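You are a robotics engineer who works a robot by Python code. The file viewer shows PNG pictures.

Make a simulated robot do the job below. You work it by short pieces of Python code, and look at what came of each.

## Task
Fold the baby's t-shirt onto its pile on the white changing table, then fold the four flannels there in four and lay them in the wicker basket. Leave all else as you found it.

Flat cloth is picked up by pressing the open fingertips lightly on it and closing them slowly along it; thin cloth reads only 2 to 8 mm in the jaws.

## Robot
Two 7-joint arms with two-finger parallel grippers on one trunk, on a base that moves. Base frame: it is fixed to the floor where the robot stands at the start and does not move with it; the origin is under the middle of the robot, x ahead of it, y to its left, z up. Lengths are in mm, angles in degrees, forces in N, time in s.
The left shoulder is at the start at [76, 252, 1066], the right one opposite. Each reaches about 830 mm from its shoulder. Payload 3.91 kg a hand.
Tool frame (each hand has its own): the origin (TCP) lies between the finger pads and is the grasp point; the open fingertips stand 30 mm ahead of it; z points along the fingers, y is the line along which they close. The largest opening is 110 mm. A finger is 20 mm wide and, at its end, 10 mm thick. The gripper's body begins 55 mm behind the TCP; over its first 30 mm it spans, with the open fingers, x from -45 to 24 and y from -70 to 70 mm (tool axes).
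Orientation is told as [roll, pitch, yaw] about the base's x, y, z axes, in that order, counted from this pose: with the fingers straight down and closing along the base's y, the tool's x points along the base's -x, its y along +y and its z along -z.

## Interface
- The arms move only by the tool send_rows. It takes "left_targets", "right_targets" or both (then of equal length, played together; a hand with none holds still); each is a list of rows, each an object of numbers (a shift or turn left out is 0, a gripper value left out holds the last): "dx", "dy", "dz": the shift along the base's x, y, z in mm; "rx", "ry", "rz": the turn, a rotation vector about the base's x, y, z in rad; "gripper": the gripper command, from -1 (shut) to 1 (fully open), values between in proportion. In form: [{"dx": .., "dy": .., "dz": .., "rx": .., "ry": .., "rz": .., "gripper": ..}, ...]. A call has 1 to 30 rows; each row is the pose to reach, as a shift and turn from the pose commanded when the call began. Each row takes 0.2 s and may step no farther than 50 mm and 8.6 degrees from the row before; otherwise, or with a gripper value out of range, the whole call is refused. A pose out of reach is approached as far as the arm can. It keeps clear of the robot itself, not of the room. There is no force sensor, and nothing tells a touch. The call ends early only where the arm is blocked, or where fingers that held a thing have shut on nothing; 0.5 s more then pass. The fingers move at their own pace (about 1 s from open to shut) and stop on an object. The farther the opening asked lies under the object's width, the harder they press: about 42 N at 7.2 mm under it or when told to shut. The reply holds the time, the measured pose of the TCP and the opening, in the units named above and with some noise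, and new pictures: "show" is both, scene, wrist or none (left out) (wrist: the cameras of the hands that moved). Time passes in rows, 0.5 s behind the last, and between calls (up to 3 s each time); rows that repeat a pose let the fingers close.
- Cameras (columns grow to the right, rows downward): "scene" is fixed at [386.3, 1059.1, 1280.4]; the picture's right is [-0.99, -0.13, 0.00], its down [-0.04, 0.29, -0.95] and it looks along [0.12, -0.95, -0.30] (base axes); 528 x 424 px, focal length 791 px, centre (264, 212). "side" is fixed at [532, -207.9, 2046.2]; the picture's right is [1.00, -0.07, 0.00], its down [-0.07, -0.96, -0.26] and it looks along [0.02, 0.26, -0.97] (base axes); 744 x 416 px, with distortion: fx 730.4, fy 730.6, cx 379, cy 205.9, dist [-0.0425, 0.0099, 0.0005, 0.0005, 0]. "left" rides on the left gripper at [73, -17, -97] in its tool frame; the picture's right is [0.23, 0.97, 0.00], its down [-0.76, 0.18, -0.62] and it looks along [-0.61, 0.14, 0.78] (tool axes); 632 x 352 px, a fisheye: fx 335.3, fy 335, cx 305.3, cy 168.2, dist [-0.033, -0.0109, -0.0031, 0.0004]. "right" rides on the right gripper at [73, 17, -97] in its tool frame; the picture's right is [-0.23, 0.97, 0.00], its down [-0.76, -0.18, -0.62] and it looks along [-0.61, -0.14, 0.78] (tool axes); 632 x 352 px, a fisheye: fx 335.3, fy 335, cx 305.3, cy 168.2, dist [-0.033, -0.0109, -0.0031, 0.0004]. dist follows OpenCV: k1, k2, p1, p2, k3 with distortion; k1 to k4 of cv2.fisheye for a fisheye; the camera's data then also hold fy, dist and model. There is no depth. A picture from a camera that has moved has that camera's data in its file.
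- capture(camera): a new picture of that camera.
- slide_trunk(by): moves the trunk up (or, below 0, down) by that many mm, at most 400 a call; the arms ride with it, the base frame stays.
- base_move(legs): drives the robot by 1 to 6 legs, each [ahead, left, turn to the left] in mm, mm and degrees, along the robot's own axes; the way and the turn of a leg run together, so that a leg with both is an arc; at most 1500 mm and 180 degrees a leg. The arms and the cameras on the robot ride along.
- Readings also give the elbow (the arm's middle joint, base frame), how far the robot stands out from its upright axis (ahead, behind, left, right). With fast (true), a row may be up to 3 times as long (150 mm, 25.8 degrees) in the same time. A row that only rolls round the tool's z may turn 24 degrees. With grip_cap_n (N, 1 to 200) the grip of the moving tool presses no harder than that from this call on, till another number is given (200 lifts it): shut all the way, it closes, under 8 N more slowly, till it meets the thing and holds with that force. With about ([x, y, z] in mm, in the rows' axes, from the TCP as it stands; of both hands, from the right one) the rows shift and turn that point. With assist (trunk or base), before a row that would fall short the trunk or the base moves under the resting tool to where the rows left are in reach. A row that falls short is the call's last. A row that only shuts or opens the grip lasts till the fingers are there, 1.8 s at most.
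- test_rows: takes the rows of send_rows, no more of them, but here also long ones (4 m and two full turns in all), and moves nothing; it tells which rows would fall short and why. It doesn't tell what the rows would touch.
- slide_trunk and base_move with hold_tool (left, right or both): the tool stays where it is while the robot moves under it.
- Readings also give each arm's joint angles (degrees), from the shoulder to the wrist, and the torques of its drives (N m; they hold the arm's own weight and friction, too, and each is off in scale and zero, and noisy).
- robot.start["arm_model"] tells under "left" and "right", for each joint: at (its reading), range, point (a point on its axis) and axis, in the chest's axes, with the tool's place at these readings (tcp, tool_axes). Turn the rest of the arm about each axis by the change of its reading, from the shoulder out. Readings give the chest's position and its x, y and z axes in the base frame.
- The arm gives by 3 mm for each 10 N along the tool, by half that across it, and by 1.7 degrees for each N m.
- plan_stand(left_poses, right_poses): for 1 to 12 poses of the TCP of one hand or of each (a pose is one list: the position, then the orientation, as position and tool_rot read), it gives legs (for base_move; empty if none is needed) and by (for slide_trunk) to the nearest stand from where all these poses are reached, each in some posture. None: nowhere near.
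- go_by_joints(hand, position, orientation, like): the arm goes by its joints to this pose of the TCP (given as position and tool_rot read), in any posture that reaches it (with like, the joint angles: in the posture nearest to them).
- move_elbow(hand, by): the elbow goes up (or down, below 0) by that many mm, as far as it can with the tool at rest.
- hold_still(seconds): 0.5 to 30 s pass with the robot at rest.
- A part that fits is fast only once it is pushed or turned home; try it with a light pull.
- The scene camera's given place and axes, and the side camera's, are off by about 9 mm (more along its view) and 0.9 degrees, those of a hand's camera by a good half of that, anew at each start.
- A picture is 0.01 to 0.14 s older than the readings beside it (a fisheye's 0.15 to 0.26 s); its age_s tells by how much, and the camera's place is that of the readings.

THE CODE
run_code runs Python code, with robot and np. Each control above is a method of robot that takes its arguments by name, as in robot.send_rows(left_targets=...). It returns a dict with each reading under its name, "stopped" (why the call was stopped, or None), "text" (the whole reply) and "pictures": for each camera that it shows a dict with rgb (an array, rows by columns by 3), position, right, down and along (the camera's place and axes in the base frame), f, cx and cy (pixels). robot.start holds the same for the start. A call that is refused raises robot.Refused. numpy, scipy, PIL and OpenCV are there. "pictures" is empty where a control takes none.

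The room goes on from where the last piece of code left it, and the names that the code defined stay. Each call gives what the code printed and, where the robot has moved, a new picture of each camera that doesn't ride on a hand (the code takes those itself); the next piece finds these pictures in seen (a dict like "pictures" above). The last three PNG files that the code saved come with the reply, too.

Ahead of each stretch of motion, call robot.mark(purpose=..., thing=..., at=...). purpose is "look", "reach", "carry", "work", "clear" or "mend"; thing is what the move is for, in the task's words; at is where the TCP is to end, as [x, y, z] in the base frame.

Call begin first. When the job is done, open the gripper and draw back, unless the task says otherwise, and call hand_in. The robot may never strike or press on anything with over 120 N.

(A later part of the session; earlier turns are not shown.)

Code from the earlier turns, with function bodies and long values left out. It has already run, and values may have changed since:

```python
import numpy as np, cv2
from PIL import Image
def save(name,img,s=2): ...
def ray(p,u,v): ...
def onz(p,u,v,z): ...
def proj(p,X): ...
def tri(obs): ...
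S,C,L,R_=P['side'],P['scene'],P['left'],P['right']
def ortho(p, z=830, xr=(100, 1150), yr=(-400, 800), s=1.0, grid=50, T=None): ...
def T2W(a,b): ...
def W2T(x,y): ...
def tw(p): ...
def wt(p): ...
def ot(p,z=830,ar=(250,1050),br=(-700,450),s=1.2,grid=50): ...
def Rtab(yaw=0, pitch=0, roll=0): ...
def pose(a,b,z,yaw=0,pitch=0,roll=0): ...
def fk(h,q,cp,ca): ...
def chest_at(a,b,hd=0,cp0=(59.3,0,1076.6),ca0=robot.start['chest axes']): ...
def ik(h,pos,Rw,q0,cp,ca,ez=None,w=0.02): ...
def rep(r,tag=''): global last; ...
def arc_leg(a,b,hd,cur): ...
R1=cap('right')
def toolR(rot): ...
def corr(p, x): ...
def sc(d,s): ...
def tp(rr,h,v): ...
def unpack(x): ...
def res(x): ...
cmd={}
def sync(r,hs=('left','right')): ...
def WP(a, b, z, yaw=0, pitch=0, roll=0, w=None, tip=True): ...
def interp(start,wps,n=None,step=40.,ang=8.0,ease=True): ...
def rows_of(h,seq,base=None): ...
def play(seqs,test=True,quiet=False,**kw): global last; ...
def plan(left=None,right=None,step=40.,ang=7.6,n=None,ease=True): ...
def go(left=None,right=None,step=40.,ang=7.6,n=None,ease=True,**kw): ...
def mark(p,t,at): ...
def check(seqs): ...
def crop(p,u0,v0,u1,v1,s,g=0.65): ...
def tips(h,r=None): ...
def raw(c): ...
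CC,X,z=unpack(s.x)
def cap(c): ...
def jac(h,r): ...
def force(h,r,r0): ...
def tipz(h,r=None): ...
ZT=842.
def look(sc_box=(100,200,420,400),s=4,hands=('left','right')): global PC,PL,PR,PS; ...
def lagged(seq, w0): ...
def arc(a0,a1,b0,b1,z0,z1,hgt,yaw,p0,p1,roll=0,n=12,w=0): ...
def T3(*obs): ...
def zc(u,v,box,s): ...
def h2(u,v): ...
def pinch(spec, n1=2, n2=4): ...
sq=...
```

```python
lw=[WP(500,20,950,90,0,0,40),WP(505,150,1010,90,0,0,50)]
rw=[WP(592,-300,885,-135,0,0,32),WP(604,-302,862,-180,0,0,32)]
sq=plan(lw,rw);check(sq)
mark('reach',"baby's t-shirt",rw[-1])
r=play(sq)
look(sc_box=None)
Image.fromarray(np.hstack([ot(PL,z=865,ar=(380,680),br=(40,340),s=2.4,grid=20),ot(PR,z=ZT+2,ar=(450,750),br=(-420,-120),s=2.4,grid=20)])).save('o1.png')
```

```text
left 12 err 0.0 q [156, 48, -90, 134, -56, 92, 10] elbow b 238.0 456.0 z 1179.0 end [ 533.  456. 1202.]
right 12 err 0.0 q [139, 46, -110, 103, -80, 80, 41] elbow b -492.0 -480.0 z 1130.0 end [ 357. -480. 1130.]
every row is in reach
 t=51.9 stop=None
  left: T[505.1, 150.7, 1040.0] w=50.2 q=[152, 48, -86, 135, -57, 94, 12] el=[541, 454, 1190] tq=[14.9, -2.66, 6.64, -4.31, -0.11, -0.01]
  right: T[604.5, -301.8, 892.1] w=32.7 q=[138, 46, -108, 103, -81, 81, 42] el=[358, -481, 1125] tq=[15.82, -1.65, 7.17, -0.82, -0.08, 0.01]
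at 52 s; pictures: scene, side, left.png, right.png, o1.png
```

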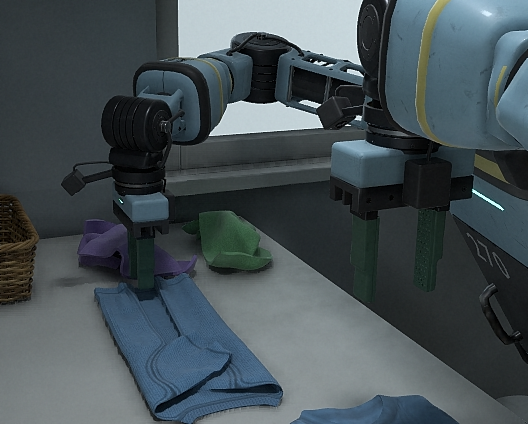

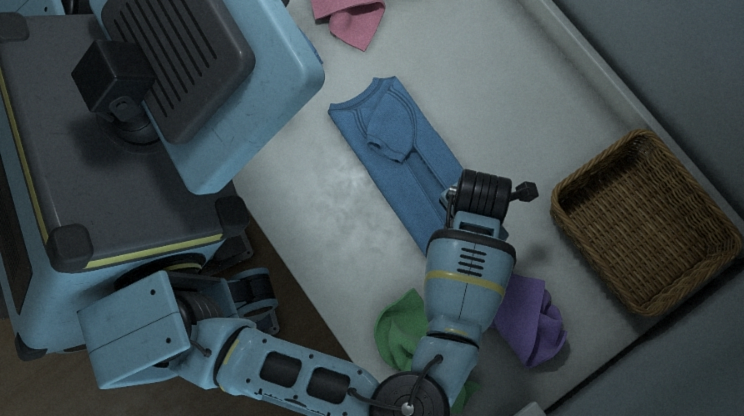

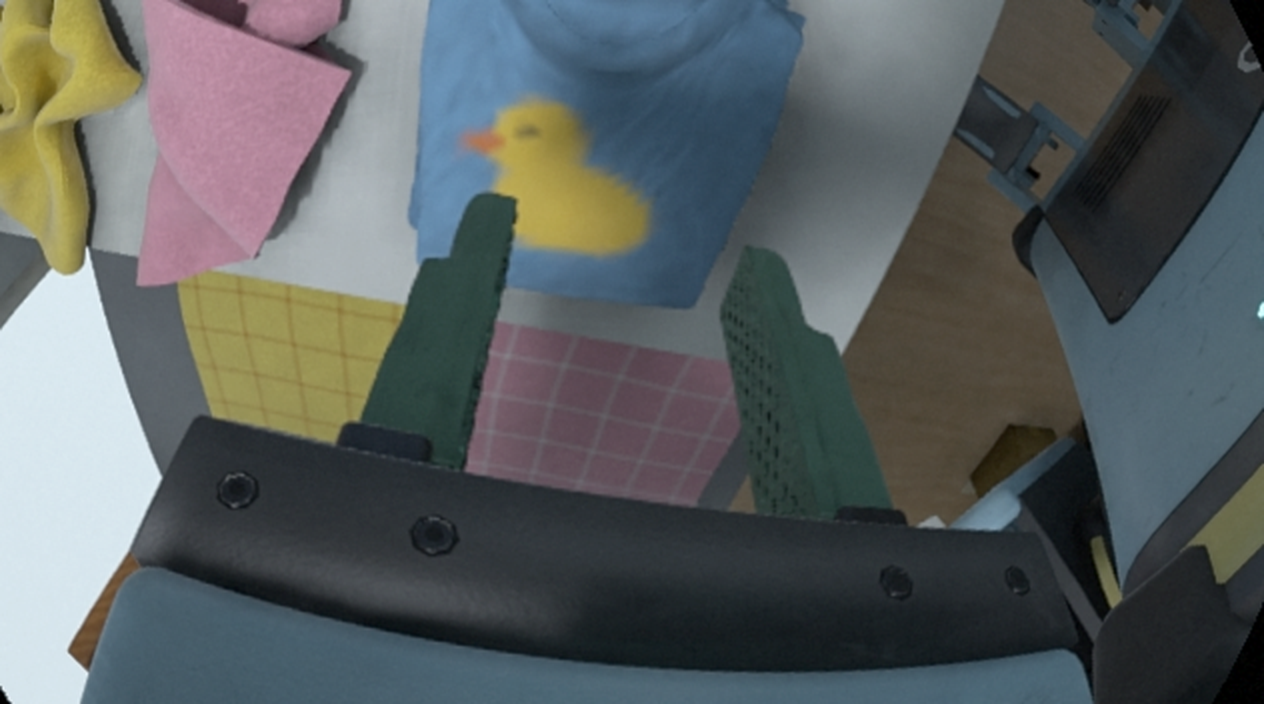

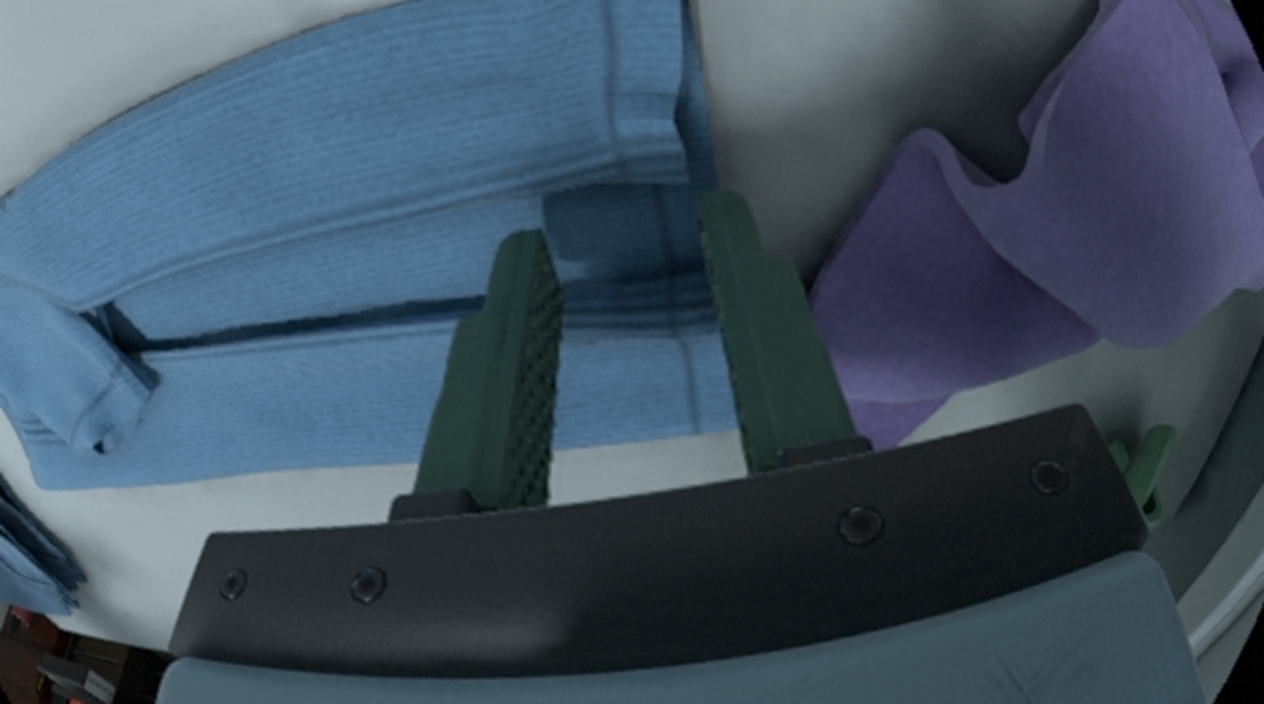

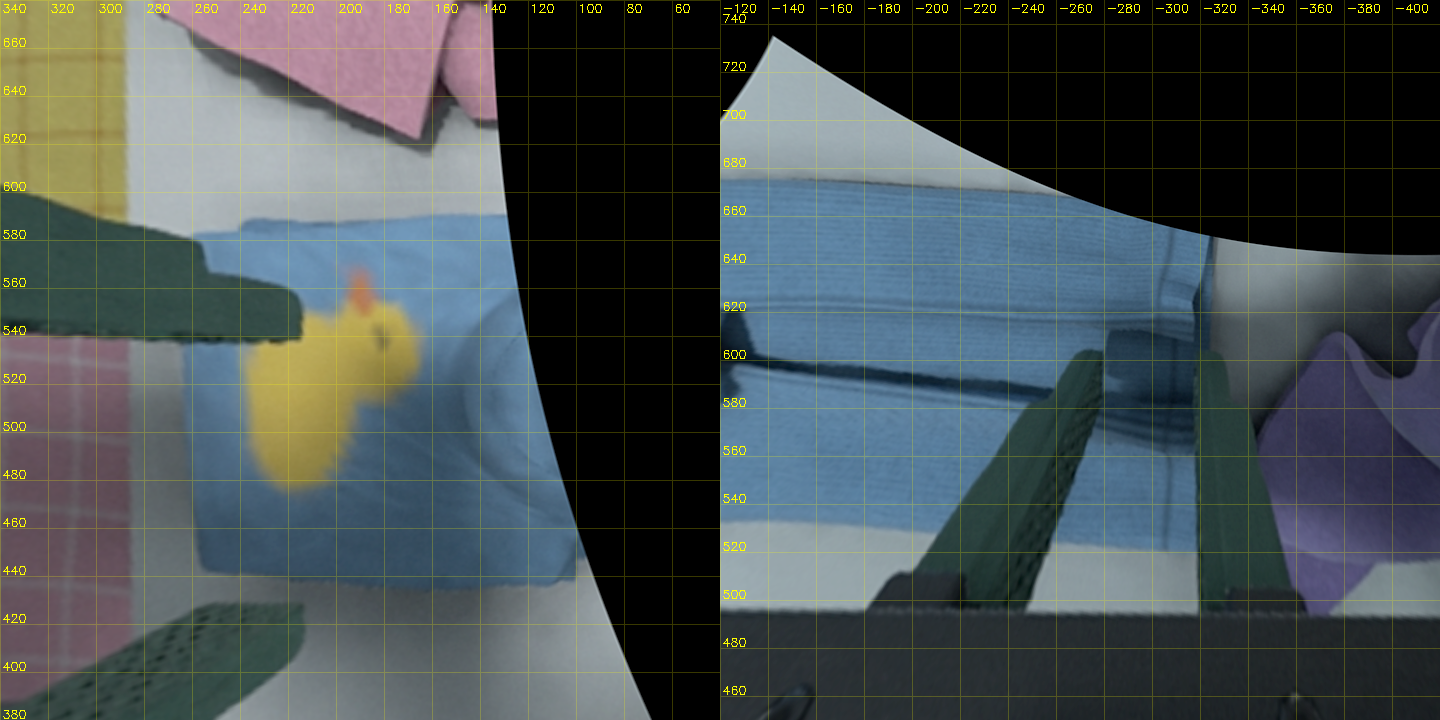

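```python
PLpile=PL
T3((PL,*h2(530,131)),(corr(R1,CC['right']),*h2(1222,38)))
T3((PL,*h2(695,306)),(corr(S,CC['side']),*h2(411,70)))
T3((PL,*h2(462,143)),(corr(L,CC['left']),*h2(1123,8)),(corr(R1,CC['right']),*h2(1233,85)))
mark('work',"baby's t-shirt",WP(599,-284,840,-180))
r=pinch({'right':(WP(599,-297,840,-180,0,0,36),WP(599,-284,840,-180,0,0,0))},n2=5)
print(tipz('right'))
look(sc_box=(50,230,330,424),s=4.5,hands=('right',))
```

```text
[534.9 179.9 872.9] [3.7, 3.7]
[438.8 261.5 856.6] [1.6, 1.6]
[563.5 188.3 876.2] [2.2, 2.0, 0.3]
 t=58.7 stop=None
  left: T[504.9, 150.2, 1039.9] w=50.2 q=[152, 48, -86, 134, -57, 95, 12] el=[540, 453, 1190] tq=[15.1, -2.68, 7.3, -3.94, -0.11, 0.01]
  right: T[599.1, -283.6, 872.8] w=3.8 q=[137, 44, -110, 105, -83, 78, 45] el=[365, -476, 1122] tq=[13.18, -2.09, 5.3, -0.78, 0.19, -0.26]
842.800594000338
at 59 s; pictures: scene, side, right.png, z1.png
```

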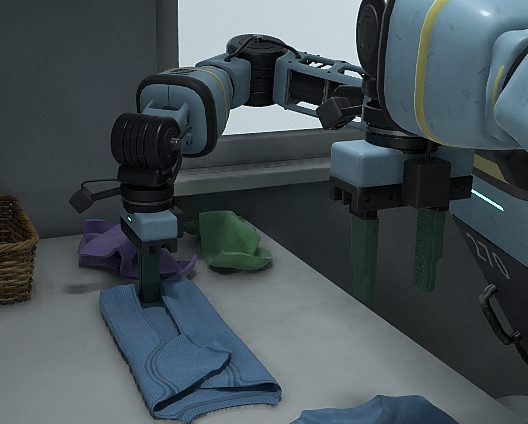

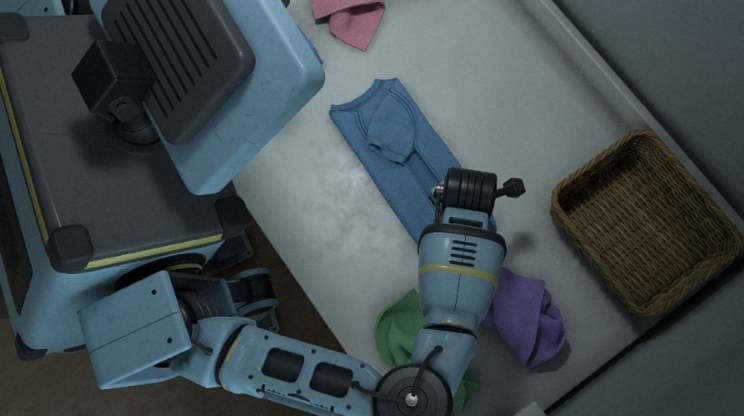

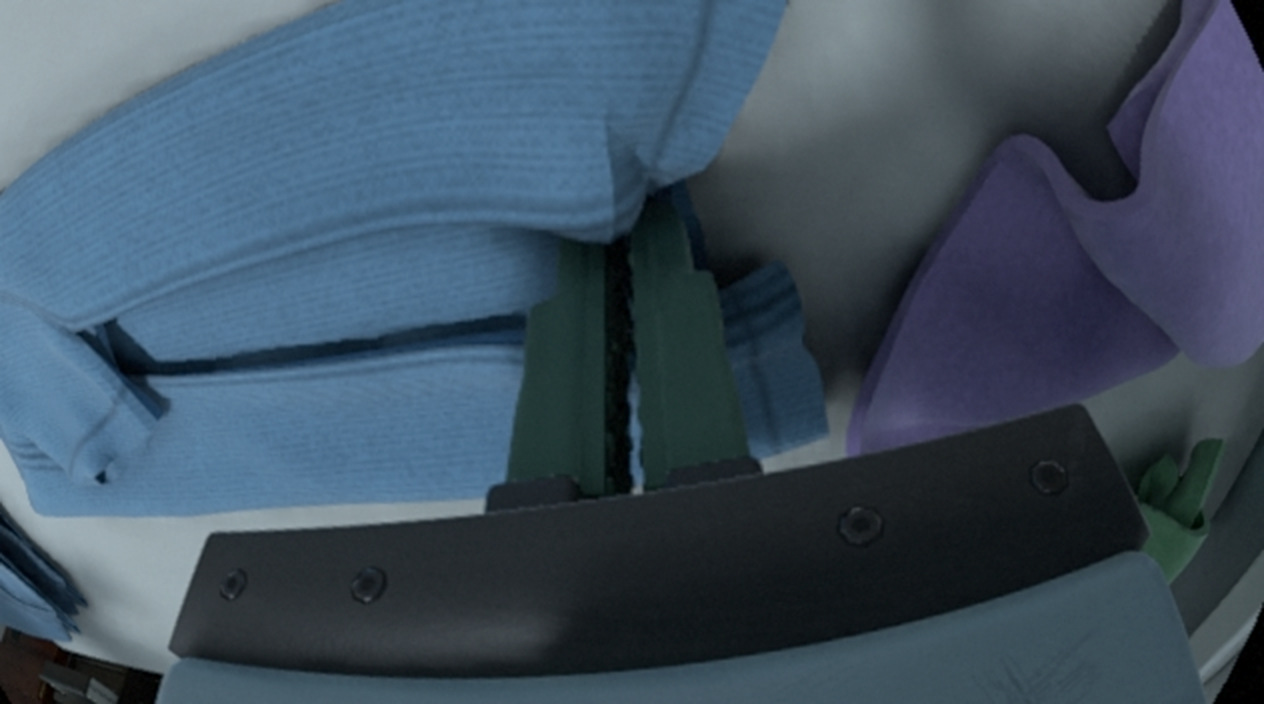

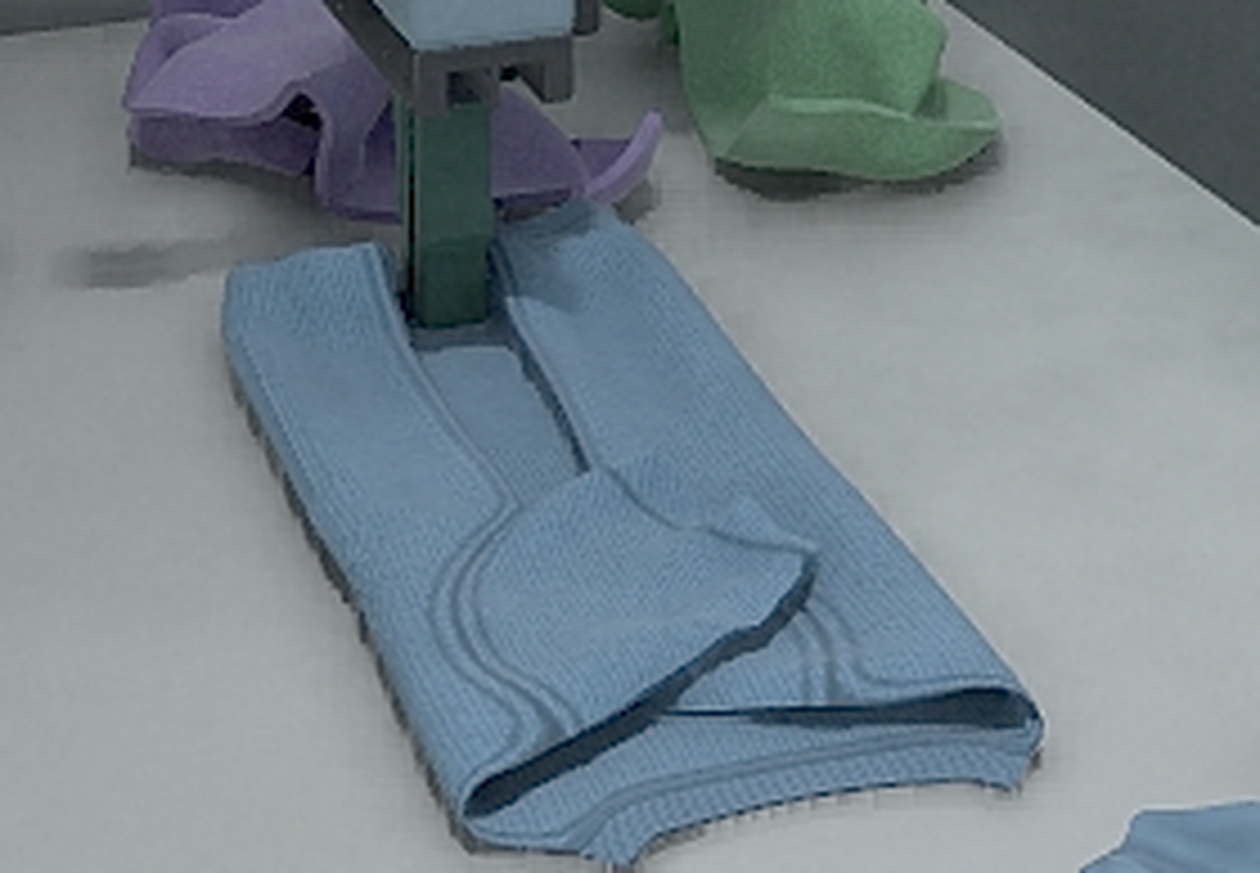

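```python
def arcb(a0,a1,b0,b1,z0,z1,hgt,yaw,r0,r1,pitch=0,n=12,w=0):
    out=[]
    for i in range(1,n+1):
        t=i/n;th=np.pi*t
        out.append(WP(a0+(a1-a0)*t,(b0+b1)/2-(b1-b0)/2*np.cos(th),z0+(z1-z0)*t+hgt*np.sin(th),yaw,pitch,r0+(r1-r0)*t,w))
    return out
sq={'right':arcb(599,603,-284,-34,842,870,100,-180,0,-45,n=16),'left':interp(cmd['left'],[WP(600,300,1060,170,0,0,50)],16)}
check(sq)
mark('work',"baby's t-shirt",sq['right'][-1])
r=play({h:s[:11] for h,s in sq.items()})
look(sc_box=(50,130,380,424),s=3.2,hands=('right',))
```

```text
right 16 err 0.0 q [140, -21, -117, 74, -76, 107, 72] elbow b -469.0 -137.0 z 1135.0 end [ 484. -137. 1145.]
left 16 err 0.0 q [161, 70, -95, 118, -62, 111, 56] elbow b 462.0 547.0 z 1156.0 end [ 463.  547. 1156.]
right hand would fall short: row 14, 15, 16, 17 (row 14: the arm would meet the robot's body; short by 9.0 mm and 1.0 degrees; no clear posture reaches the last pose from here; it does with the base 71.0 mm ahead and 71.0 to the left; it does with the tool turned by [13.0, 8.0, 0.0] degrees about the base axes; with assist the robot looks for a place from which the rows are in reach)
 t=61.4 stop=None
  left: T[572.2, 255.7, 1075.1] w=50.2 q=[156, 66, -89, 125, -59, 108, 44] el=[483, 532, 1158] tq=[13.4, -4.8, 7.31, -3.18, 0.01, -0.08]
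  right: T[601.2, -73.9, 970.4] w=3.4 q=[149, -1, -108, 90, -73, 103, 70] el=[470, -246, 1207] tq=[15.61, 3.92, 5.76, -2.77, -0.24, 0.4]
at 62 s; pictures: scene, side, right.png, z1.png
```

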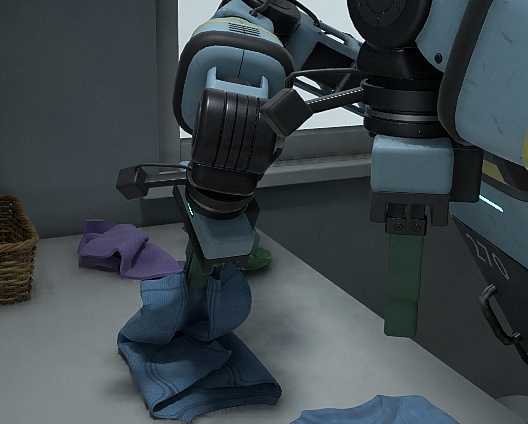

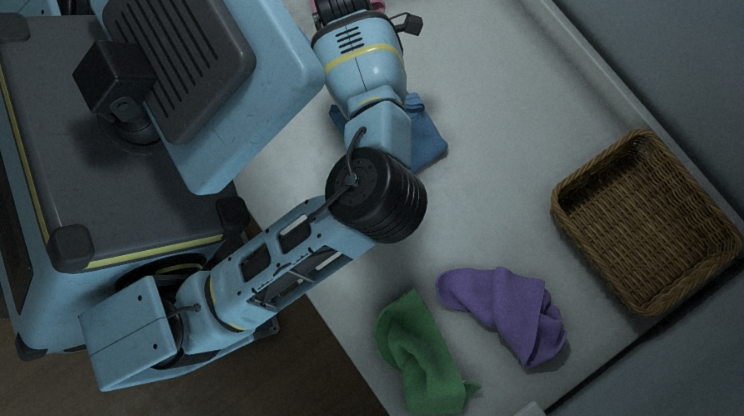

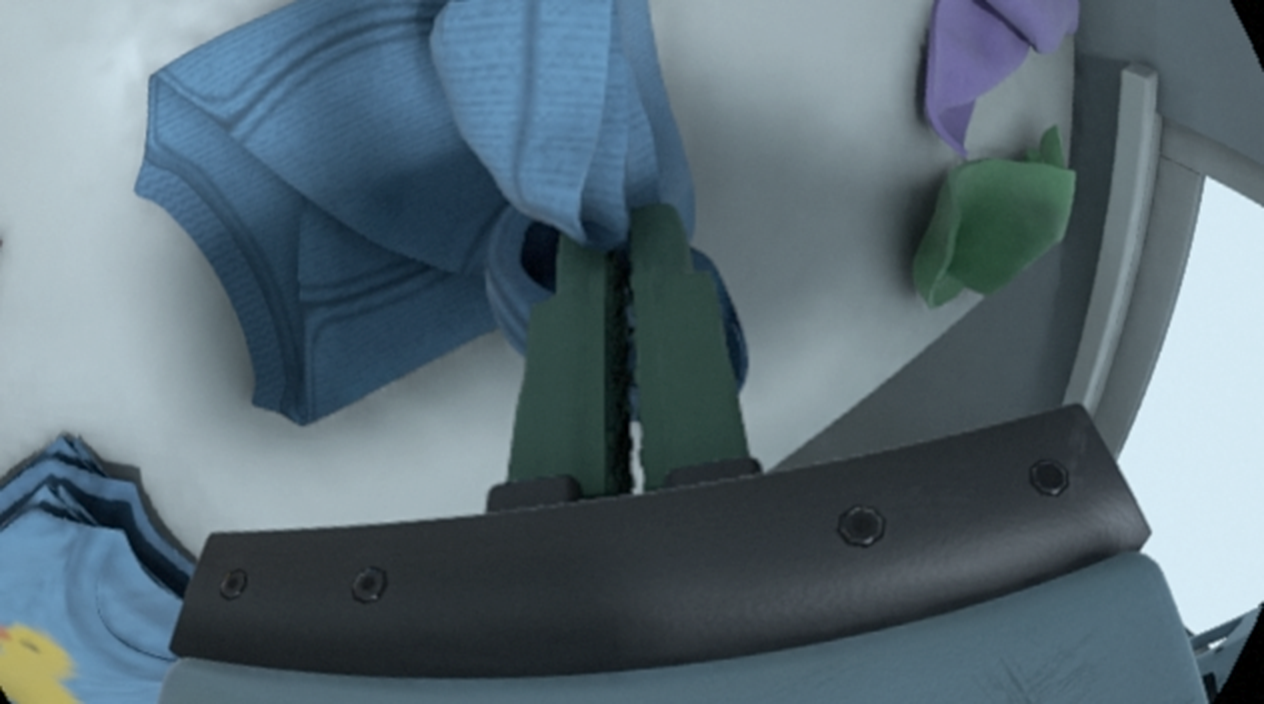

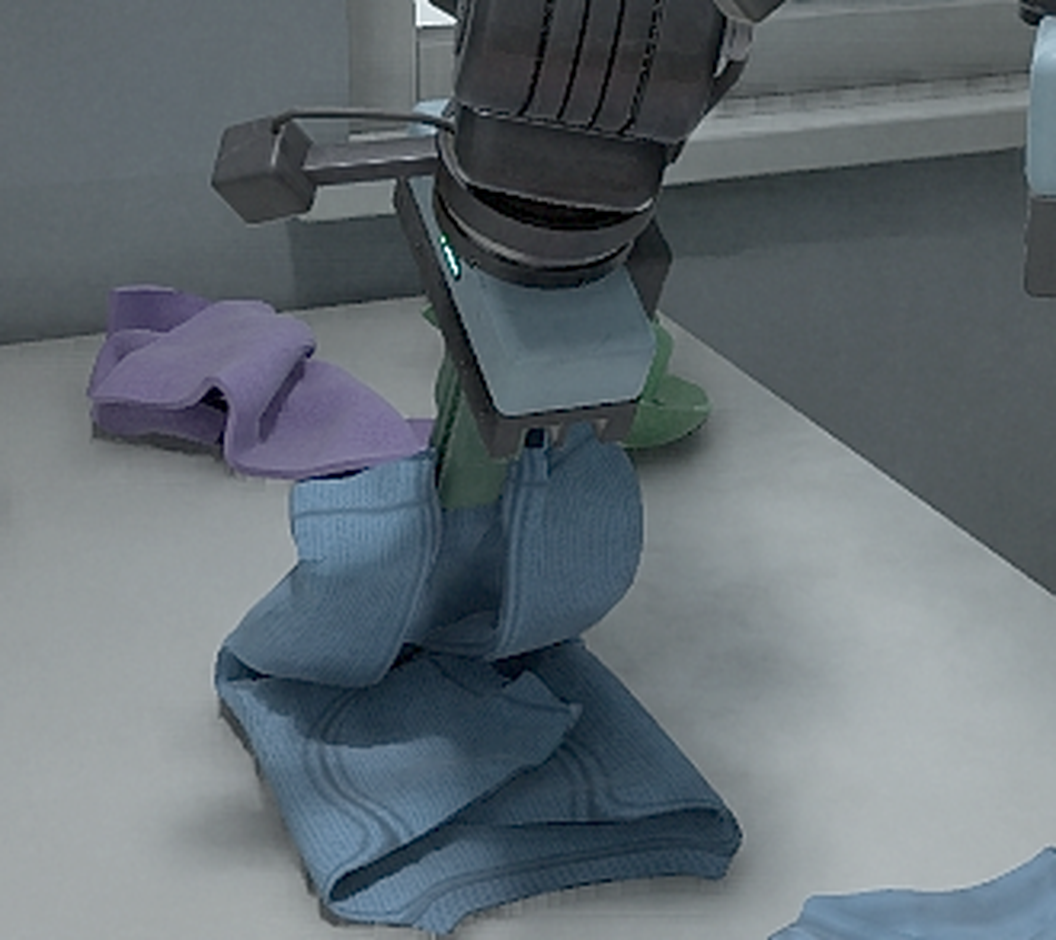

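```python
def rest_arc(rl,pt):
    out=[]
    for k,i in enumerate(range(12,17)):
        t=i/16;th=np.pi*t;u=(k+1)/5
        out.append(WP(599+4*t,-159-125*np.cos(th),842+28*t+100*np.sin(th),-180,pt*u,-30.9+(rl+30.9)*u,0))
    return out
for rl,pt in [(-40,-12),(-35,-10),(-30,-8),(-30,0),(-25,0)]:
    print(rl,pt,robot.test_rows(right_targets=rows_of('right',rest_arc(rl,pt)))['text'][:150])
```

```text
-40 -12 right hand would fall short: row 3, 4, 5 (row 3: the arm would meet the robot's body; short by 8.0 mm and 1.0 degrees; no clear posture reaches the la
-35 -10 right hand would fall short: row 5 (row 5: the arm would meet the robot's body; short by 6.0 mm and 1.0 degrees; the last pose is in reach with the tr
-30 -8 every row is in reach
-30 0 every row is in reach
-25 0 every row is in reach
at 62 s; pictures: scene, side
```

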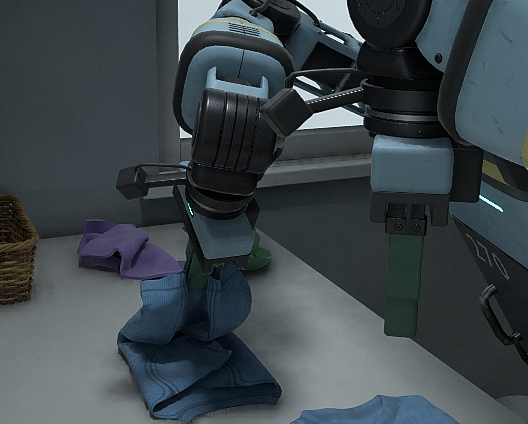

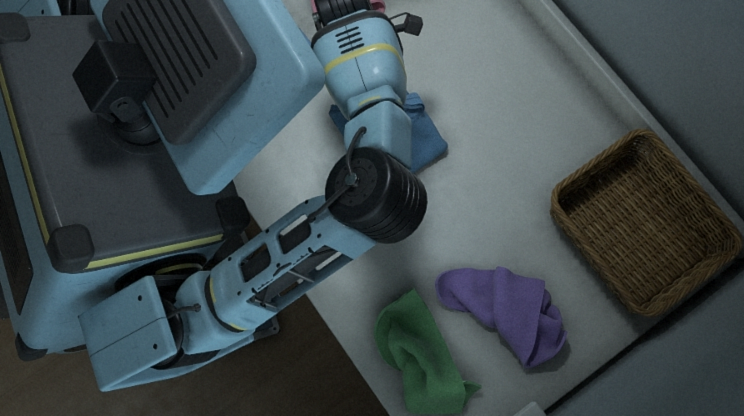

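```python
mark('work',"baby's t-shirt",rest_arc(-30,-2)[-1])
r=play({'right':rest_arc(-30,-2),'left':sq['left'][11:]})
look(sc_box=(50,200,380,424),s=3.8)
```

```text
t=63.3 stop=None
  left: T[599.9, 300.9, 1089.8] w=50.2 q=[157, 70, -90, 118, -62, 113, 57] el=[467, 546, 1148] tq=[13.9, -6.29, 7.48, -2.15, -0.16, -0.03]
  right: T[603.5, -18.9, 895.7] w=3.4 q=[138, -10, -108, 81, -78, 102, 72] el=[494, -197, 1144] tq=[16.16, 2.59, 5.85, -1.98, -0.12, 0.36]
at 64 s; pictures: scene, side, left.png, right.png, z1.png
```

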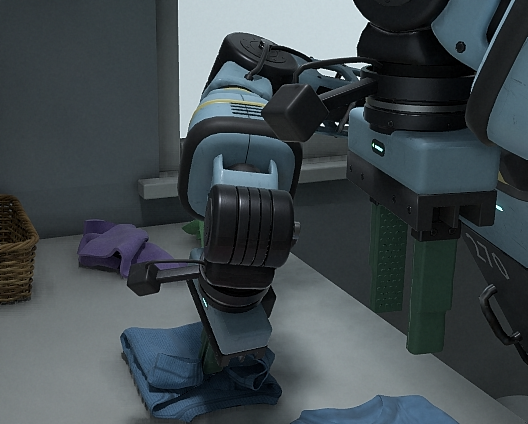

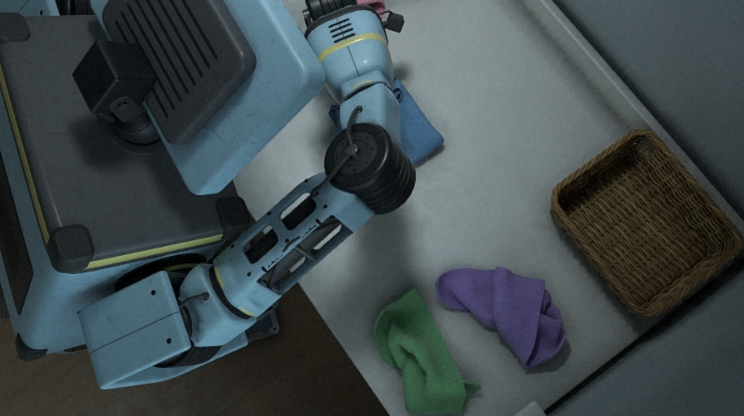

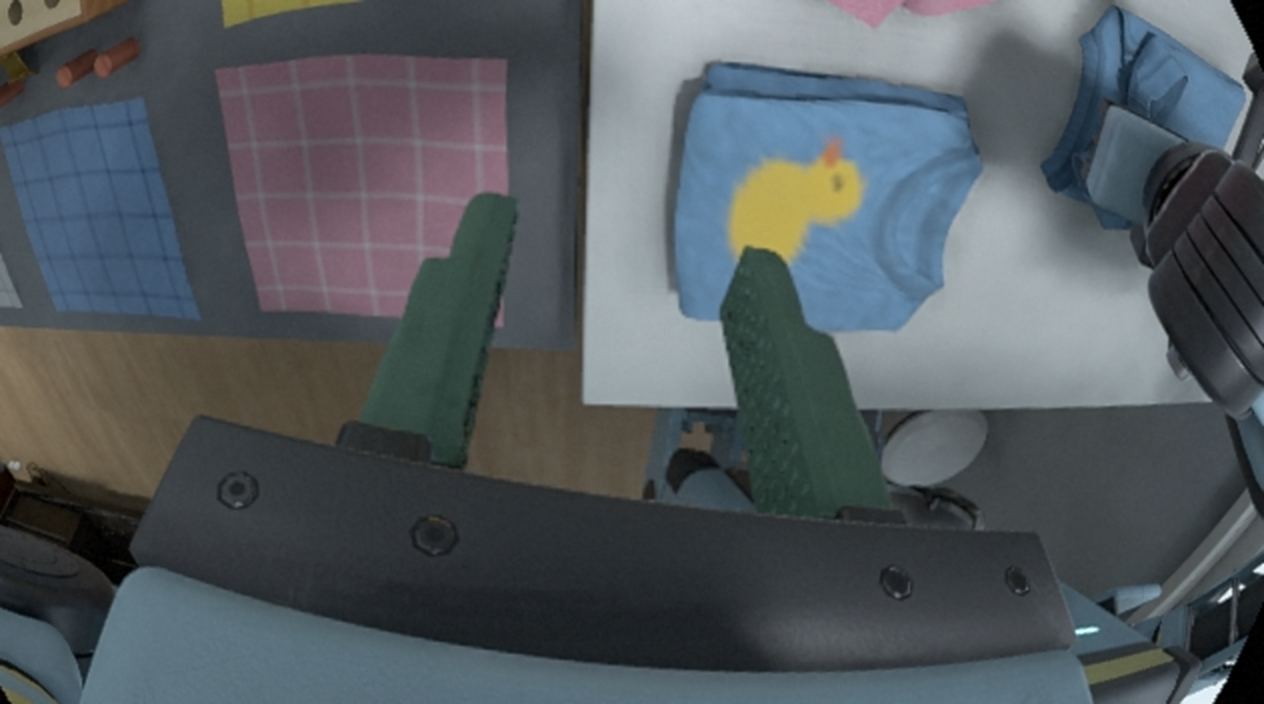

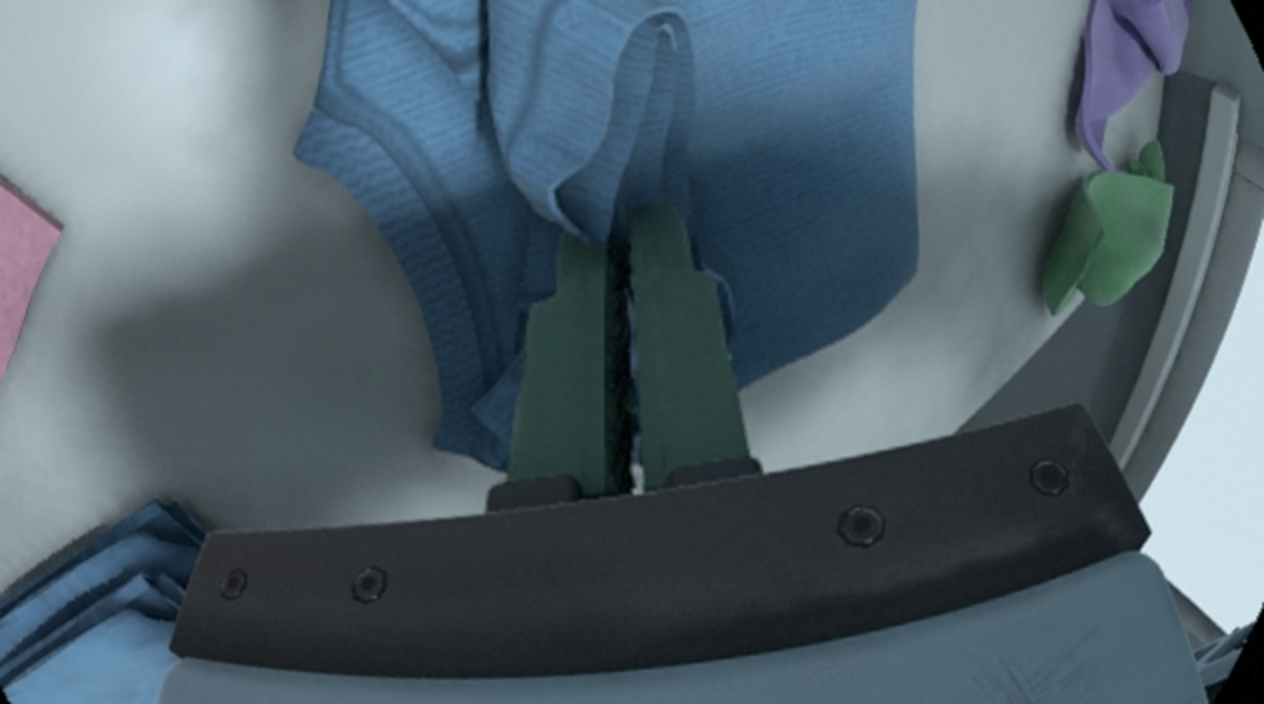

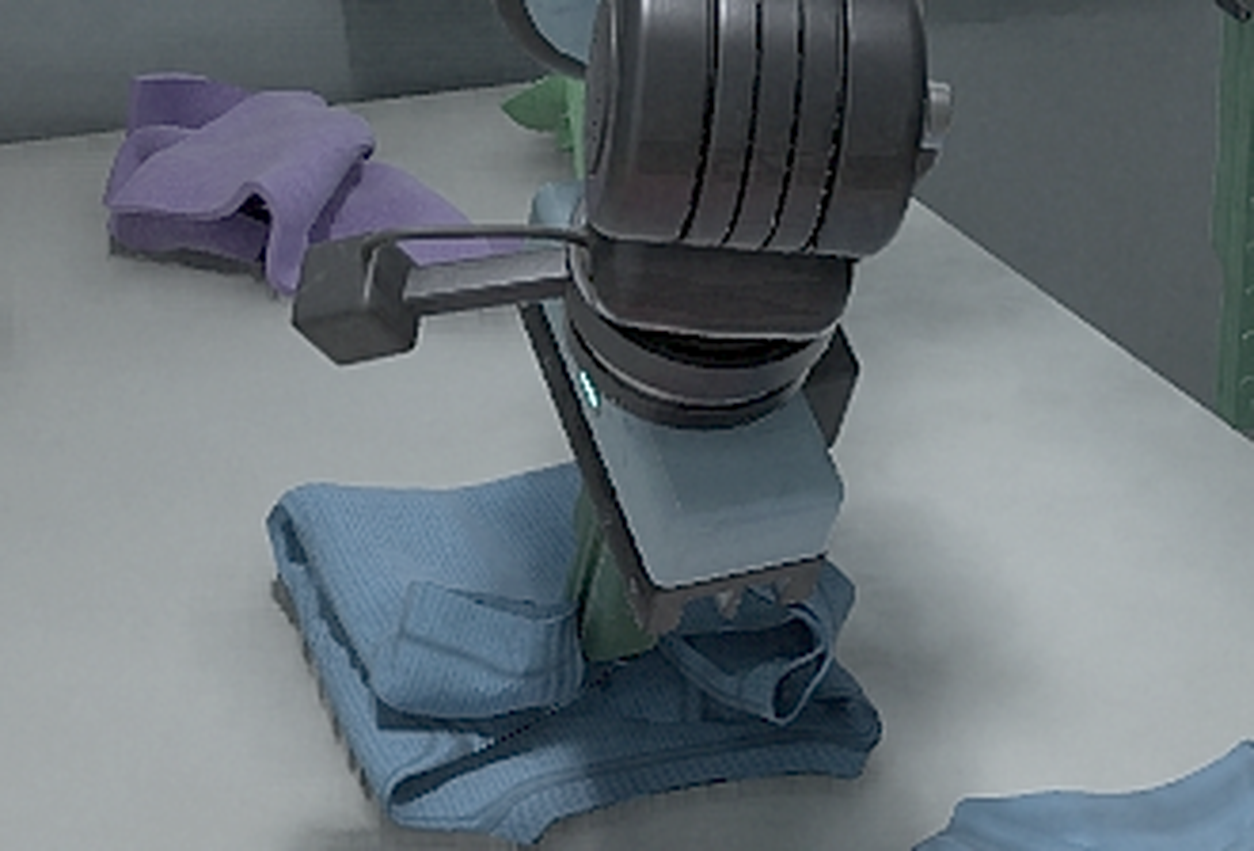

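```python
rw=[WP(603,-29,874,-180,-2,-28,20),WP(603,-8,867,-180,0,-12,24),WP(603,25,863,-180,0,-4,24),WP(603,45,880,-180,0,0,24),WP(603,20,940,-180,0,0,30)]
s1=plan(None,rw,step=18,ang=6)['right']
s2=interp(s1[-1],[WP(590,-120,990,-180,0,0,36),WP(570,-330,1010,-180,0,0,40)],9)
check({'right':s1+s2})
mark('clear',"baby's t-shirt",s2[-1])
r=play({'right':s1+s2})
look(sc_box=(80,270,330,424),s=5,hands=('right',))
Image.fromarray(ot(PS,z=860,ar=(450,750),br=(-250,100),s=3)).save('o2.png')
```

```text
right 19 err 0.0 q [144, 52, -90, 102, -73, 103, 39] elbow b -496.0 -208.0 z 1126.0 end [ 322. -496. 1150.]
every row is in reach
 t=67.9 stop=None
  left: T[599.8, 300.4, 1089.9] w=50.2 q=[157, 70, -90, 118, -62, 113, 57] el=[467, 546, 1149] tq=[13.34, -7.04, 7.74, -2.54, -0.12, 0.03]
  right: T[570.0, -330.2, 1039.4] w=38.4 q=[143, 52, -90, 102, -73, 104, 39] el=[322, -497, 1149] tq=[14.75, -2.83, 6.42, -1.35, -0.08, 0.05]
at 68 s; pictures: scene, side, right.png, z1.png, o2.png
```

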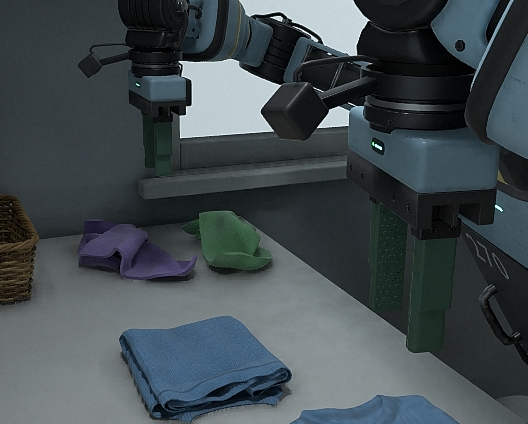

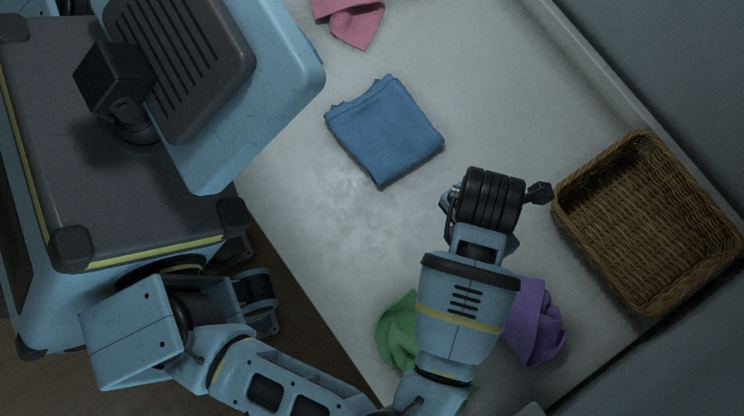

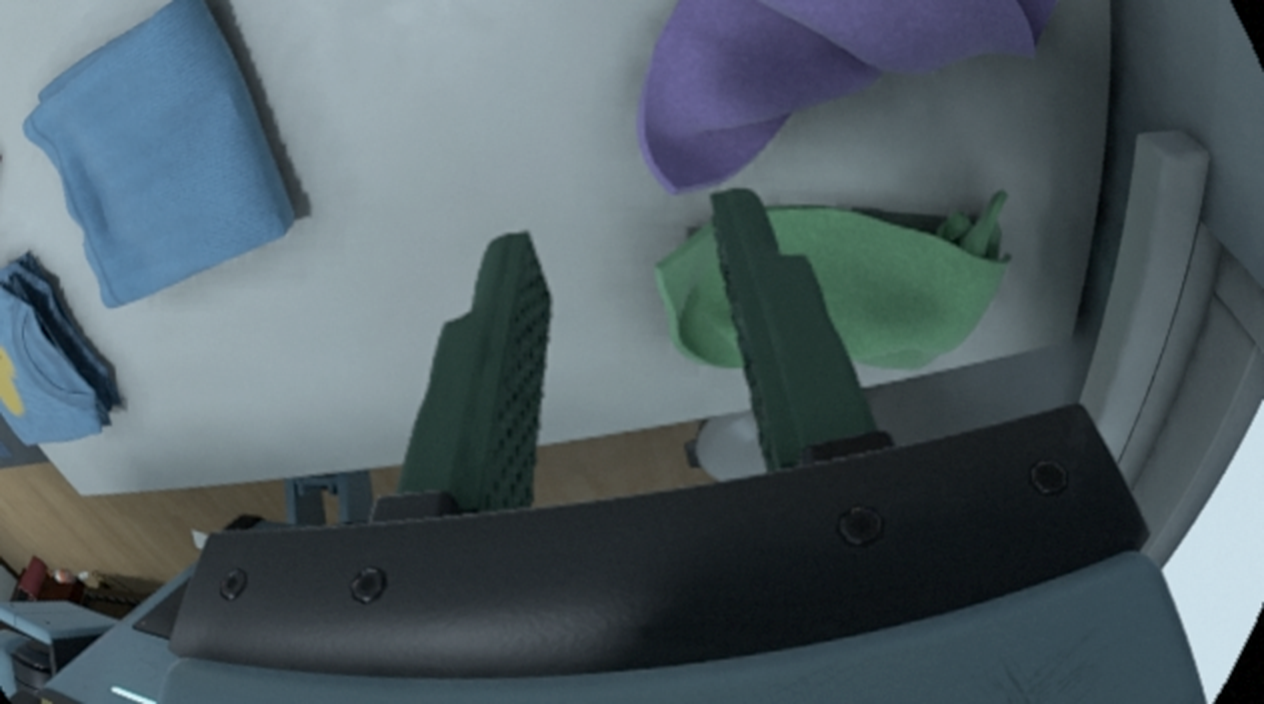

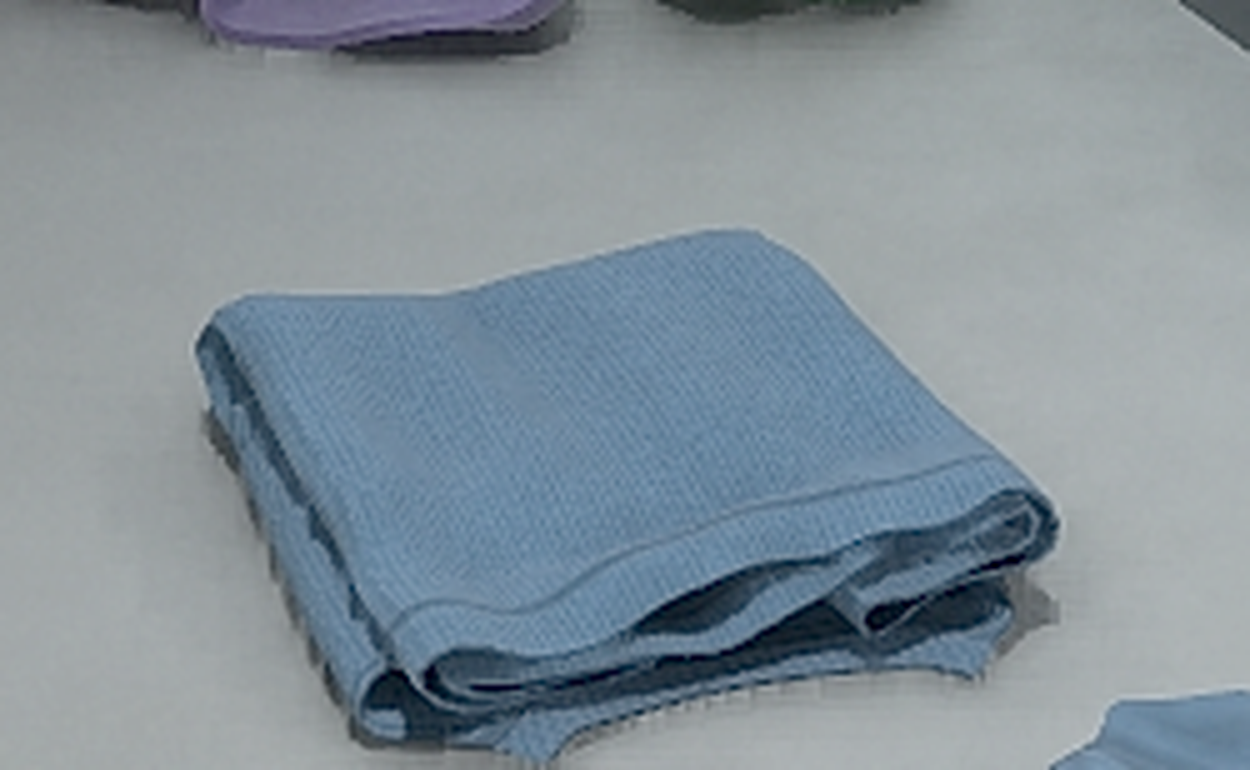

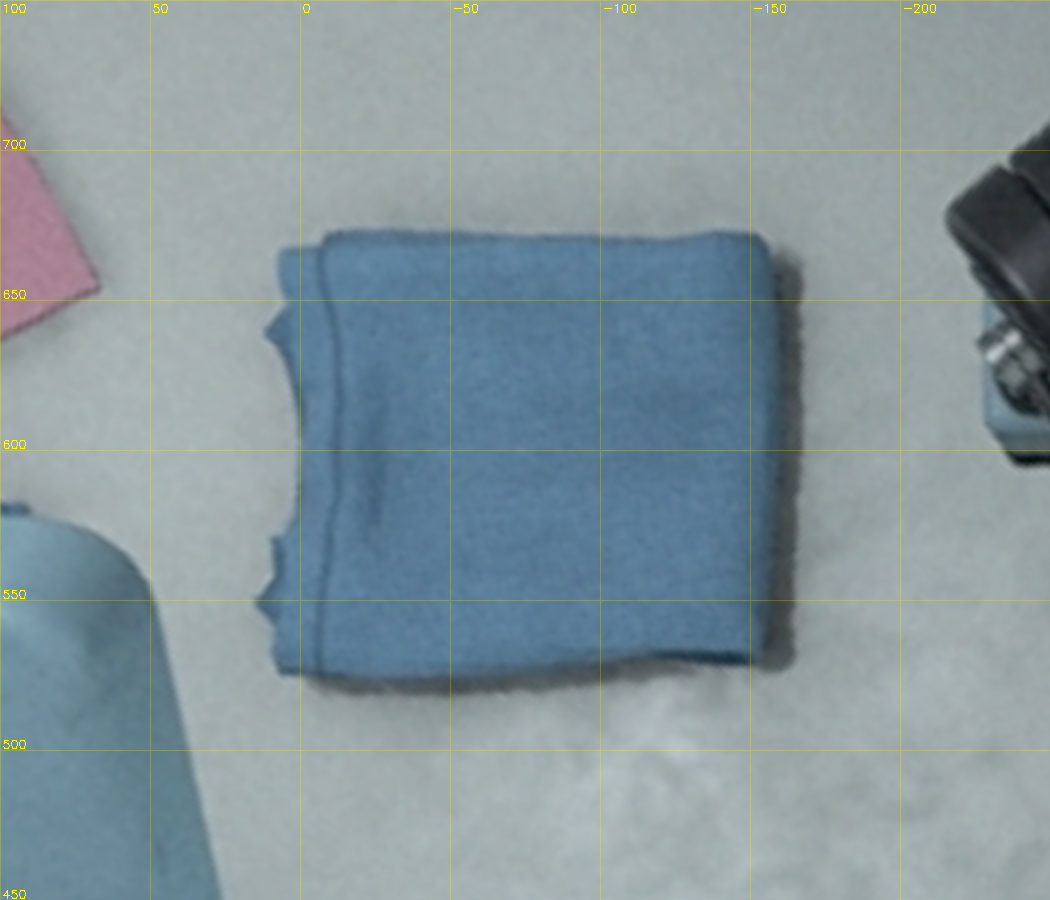

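```python
lw=[WP(600,60,990,180,0,0,48),WP(600,-110,925,180,0,0,46),WP(600,-141,885,180,0,0,46)]
sq=plan(lw,None);check(sq)
print(robot.test_rows(left_targets=rows_of('left',lw+[WP(600,-141,845,180),WP(560,0,1030,180),WP(512,100,1040,180),WP(512,200,990,180,0,-25),WP(512,245,895,180,0,-45),WP(512,320,920,180,0,-30)]))['text'])
mark('reach',"baby's t-shirt",lw[-1])
r=play(sq)
look(sc_box=None,hands=('left',))
Image.fromarray(ot(PL,z=858,ar=(450,750),br=(-250,100),s=3)).save('o2.png')
```

```text
left 13 err 0.0 q [136, -2, -101, 81, -74, 81, 93] elbow b 165.0 532.0 z 1143.0 end [ 589.  165. 1143.]
every row is in reach
Traceback (most recent call last):
  File "code36", line 4, in <module>
    print(robot.test_rows(left_targets=rows_of('left',lw+[WP(600,-141,845,180),WP(560,0,1030,180),WP(512,100,1040,180),WP(512,200,990,180,0,-25),WP(512,245,895,180,0,-45),WP(512,320,920,180,0,-30)]))['text'])
                                       ~~~~~~~^^^^^^^^^^^^^^^^^^^^^^^^^^^^^^^^^^^^^^^^^^^^^^^^^^^^^^^^^^^^^^^^^^^^^^^^^^^^^^^^^^^^^^^^^^^^^^^^^^^^^^^^^^^^^^^^^^^^^^^^^^^^^^^^^^^^^^^^^^^^^^^^^^^^^^^^
  File "code10", line 32, in rows_of
    out.append(dict(dx=float(d[0]),dy=float(d[1]),dz=float(d[2]),rx=float(rv[0]),ry=float(rv[1]),rz=float(rv[2]),gripper=float(np.clip(w/55.-1,-1,1))))
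                                                                                                                                       ~^~~~
TypeError: unsupported operand type(s) for /: 'NoneType' and 'float'
at 68 s; pictures: scene, side
```

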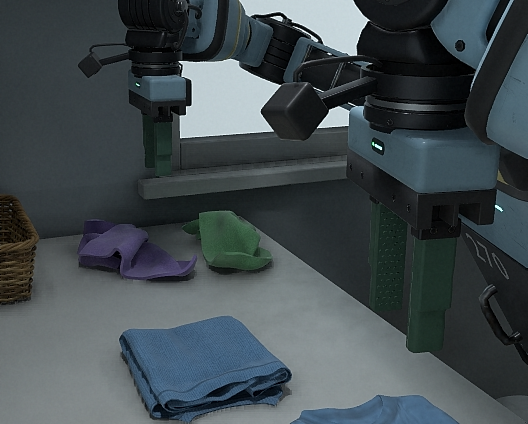

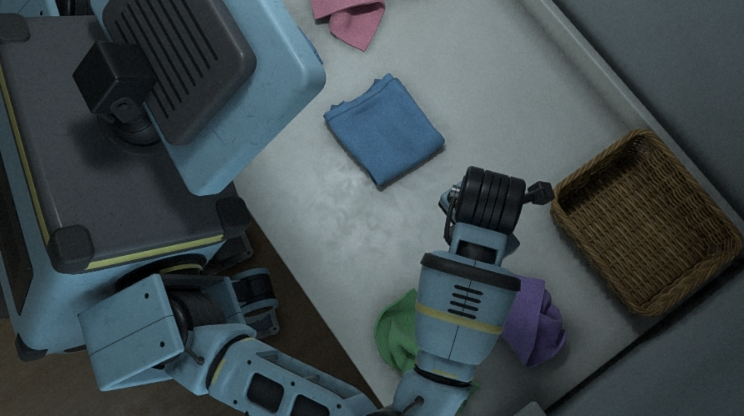

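```python
def tst(h,wps):
    t=robot.test_rows(**{h+'_targets':rows_of(h,[[p,Rr,0 if w is None else w] for p,Rr,w in wps])})['text'];print(h,t[:400]);return 'every row' in t
ok=tst('left',lw+[WP(600,-141,845,180),WP(560,0,1030,180),WP(512,100,1040,180),WP(512,200,990,180,0,-25),WP(512,245,895,180,0,-45),WP(512,320,920,180,0,-30)])
mark('reach',"baby's t-shirt",lw[-1])
r=play(sq)
look(sc_box=None,hands=('left',))
Image.fromarray(ot(PL,z=858,ar=(450,750),br=(-250,100),s=3)).save('o2.png')
```

```text
left left hand would fall short: row 8, 9 (row 8: joint 4 at its end (1 is at the shoulder); short by 104.0 mm and 18.0 degrees; another posture of the arm reaches the last pose; with assist the robot looks for a place from which the rows are in reach)
 t=70.9 stop=None
  left: T[600.7, -141.1, 914.3] w=47.1 q=[137, -2, -102, 80, -73, 81, 93] el=[587, 164, 1145] tq=[24.56, 2.55, 8.86, -2.04, -0.23, -0.01]
  right: T[570.2, -329.8, 1039.8] w=38.4 q=[143, 52, -90, 102, -73, 104, 39] el=[323, -496, 1150] tq=[14.55, -2.07, 6.91, -1.55, 0.0, -0.1]
at 71 s; pictures: scene, side, left.png, o2.png
```

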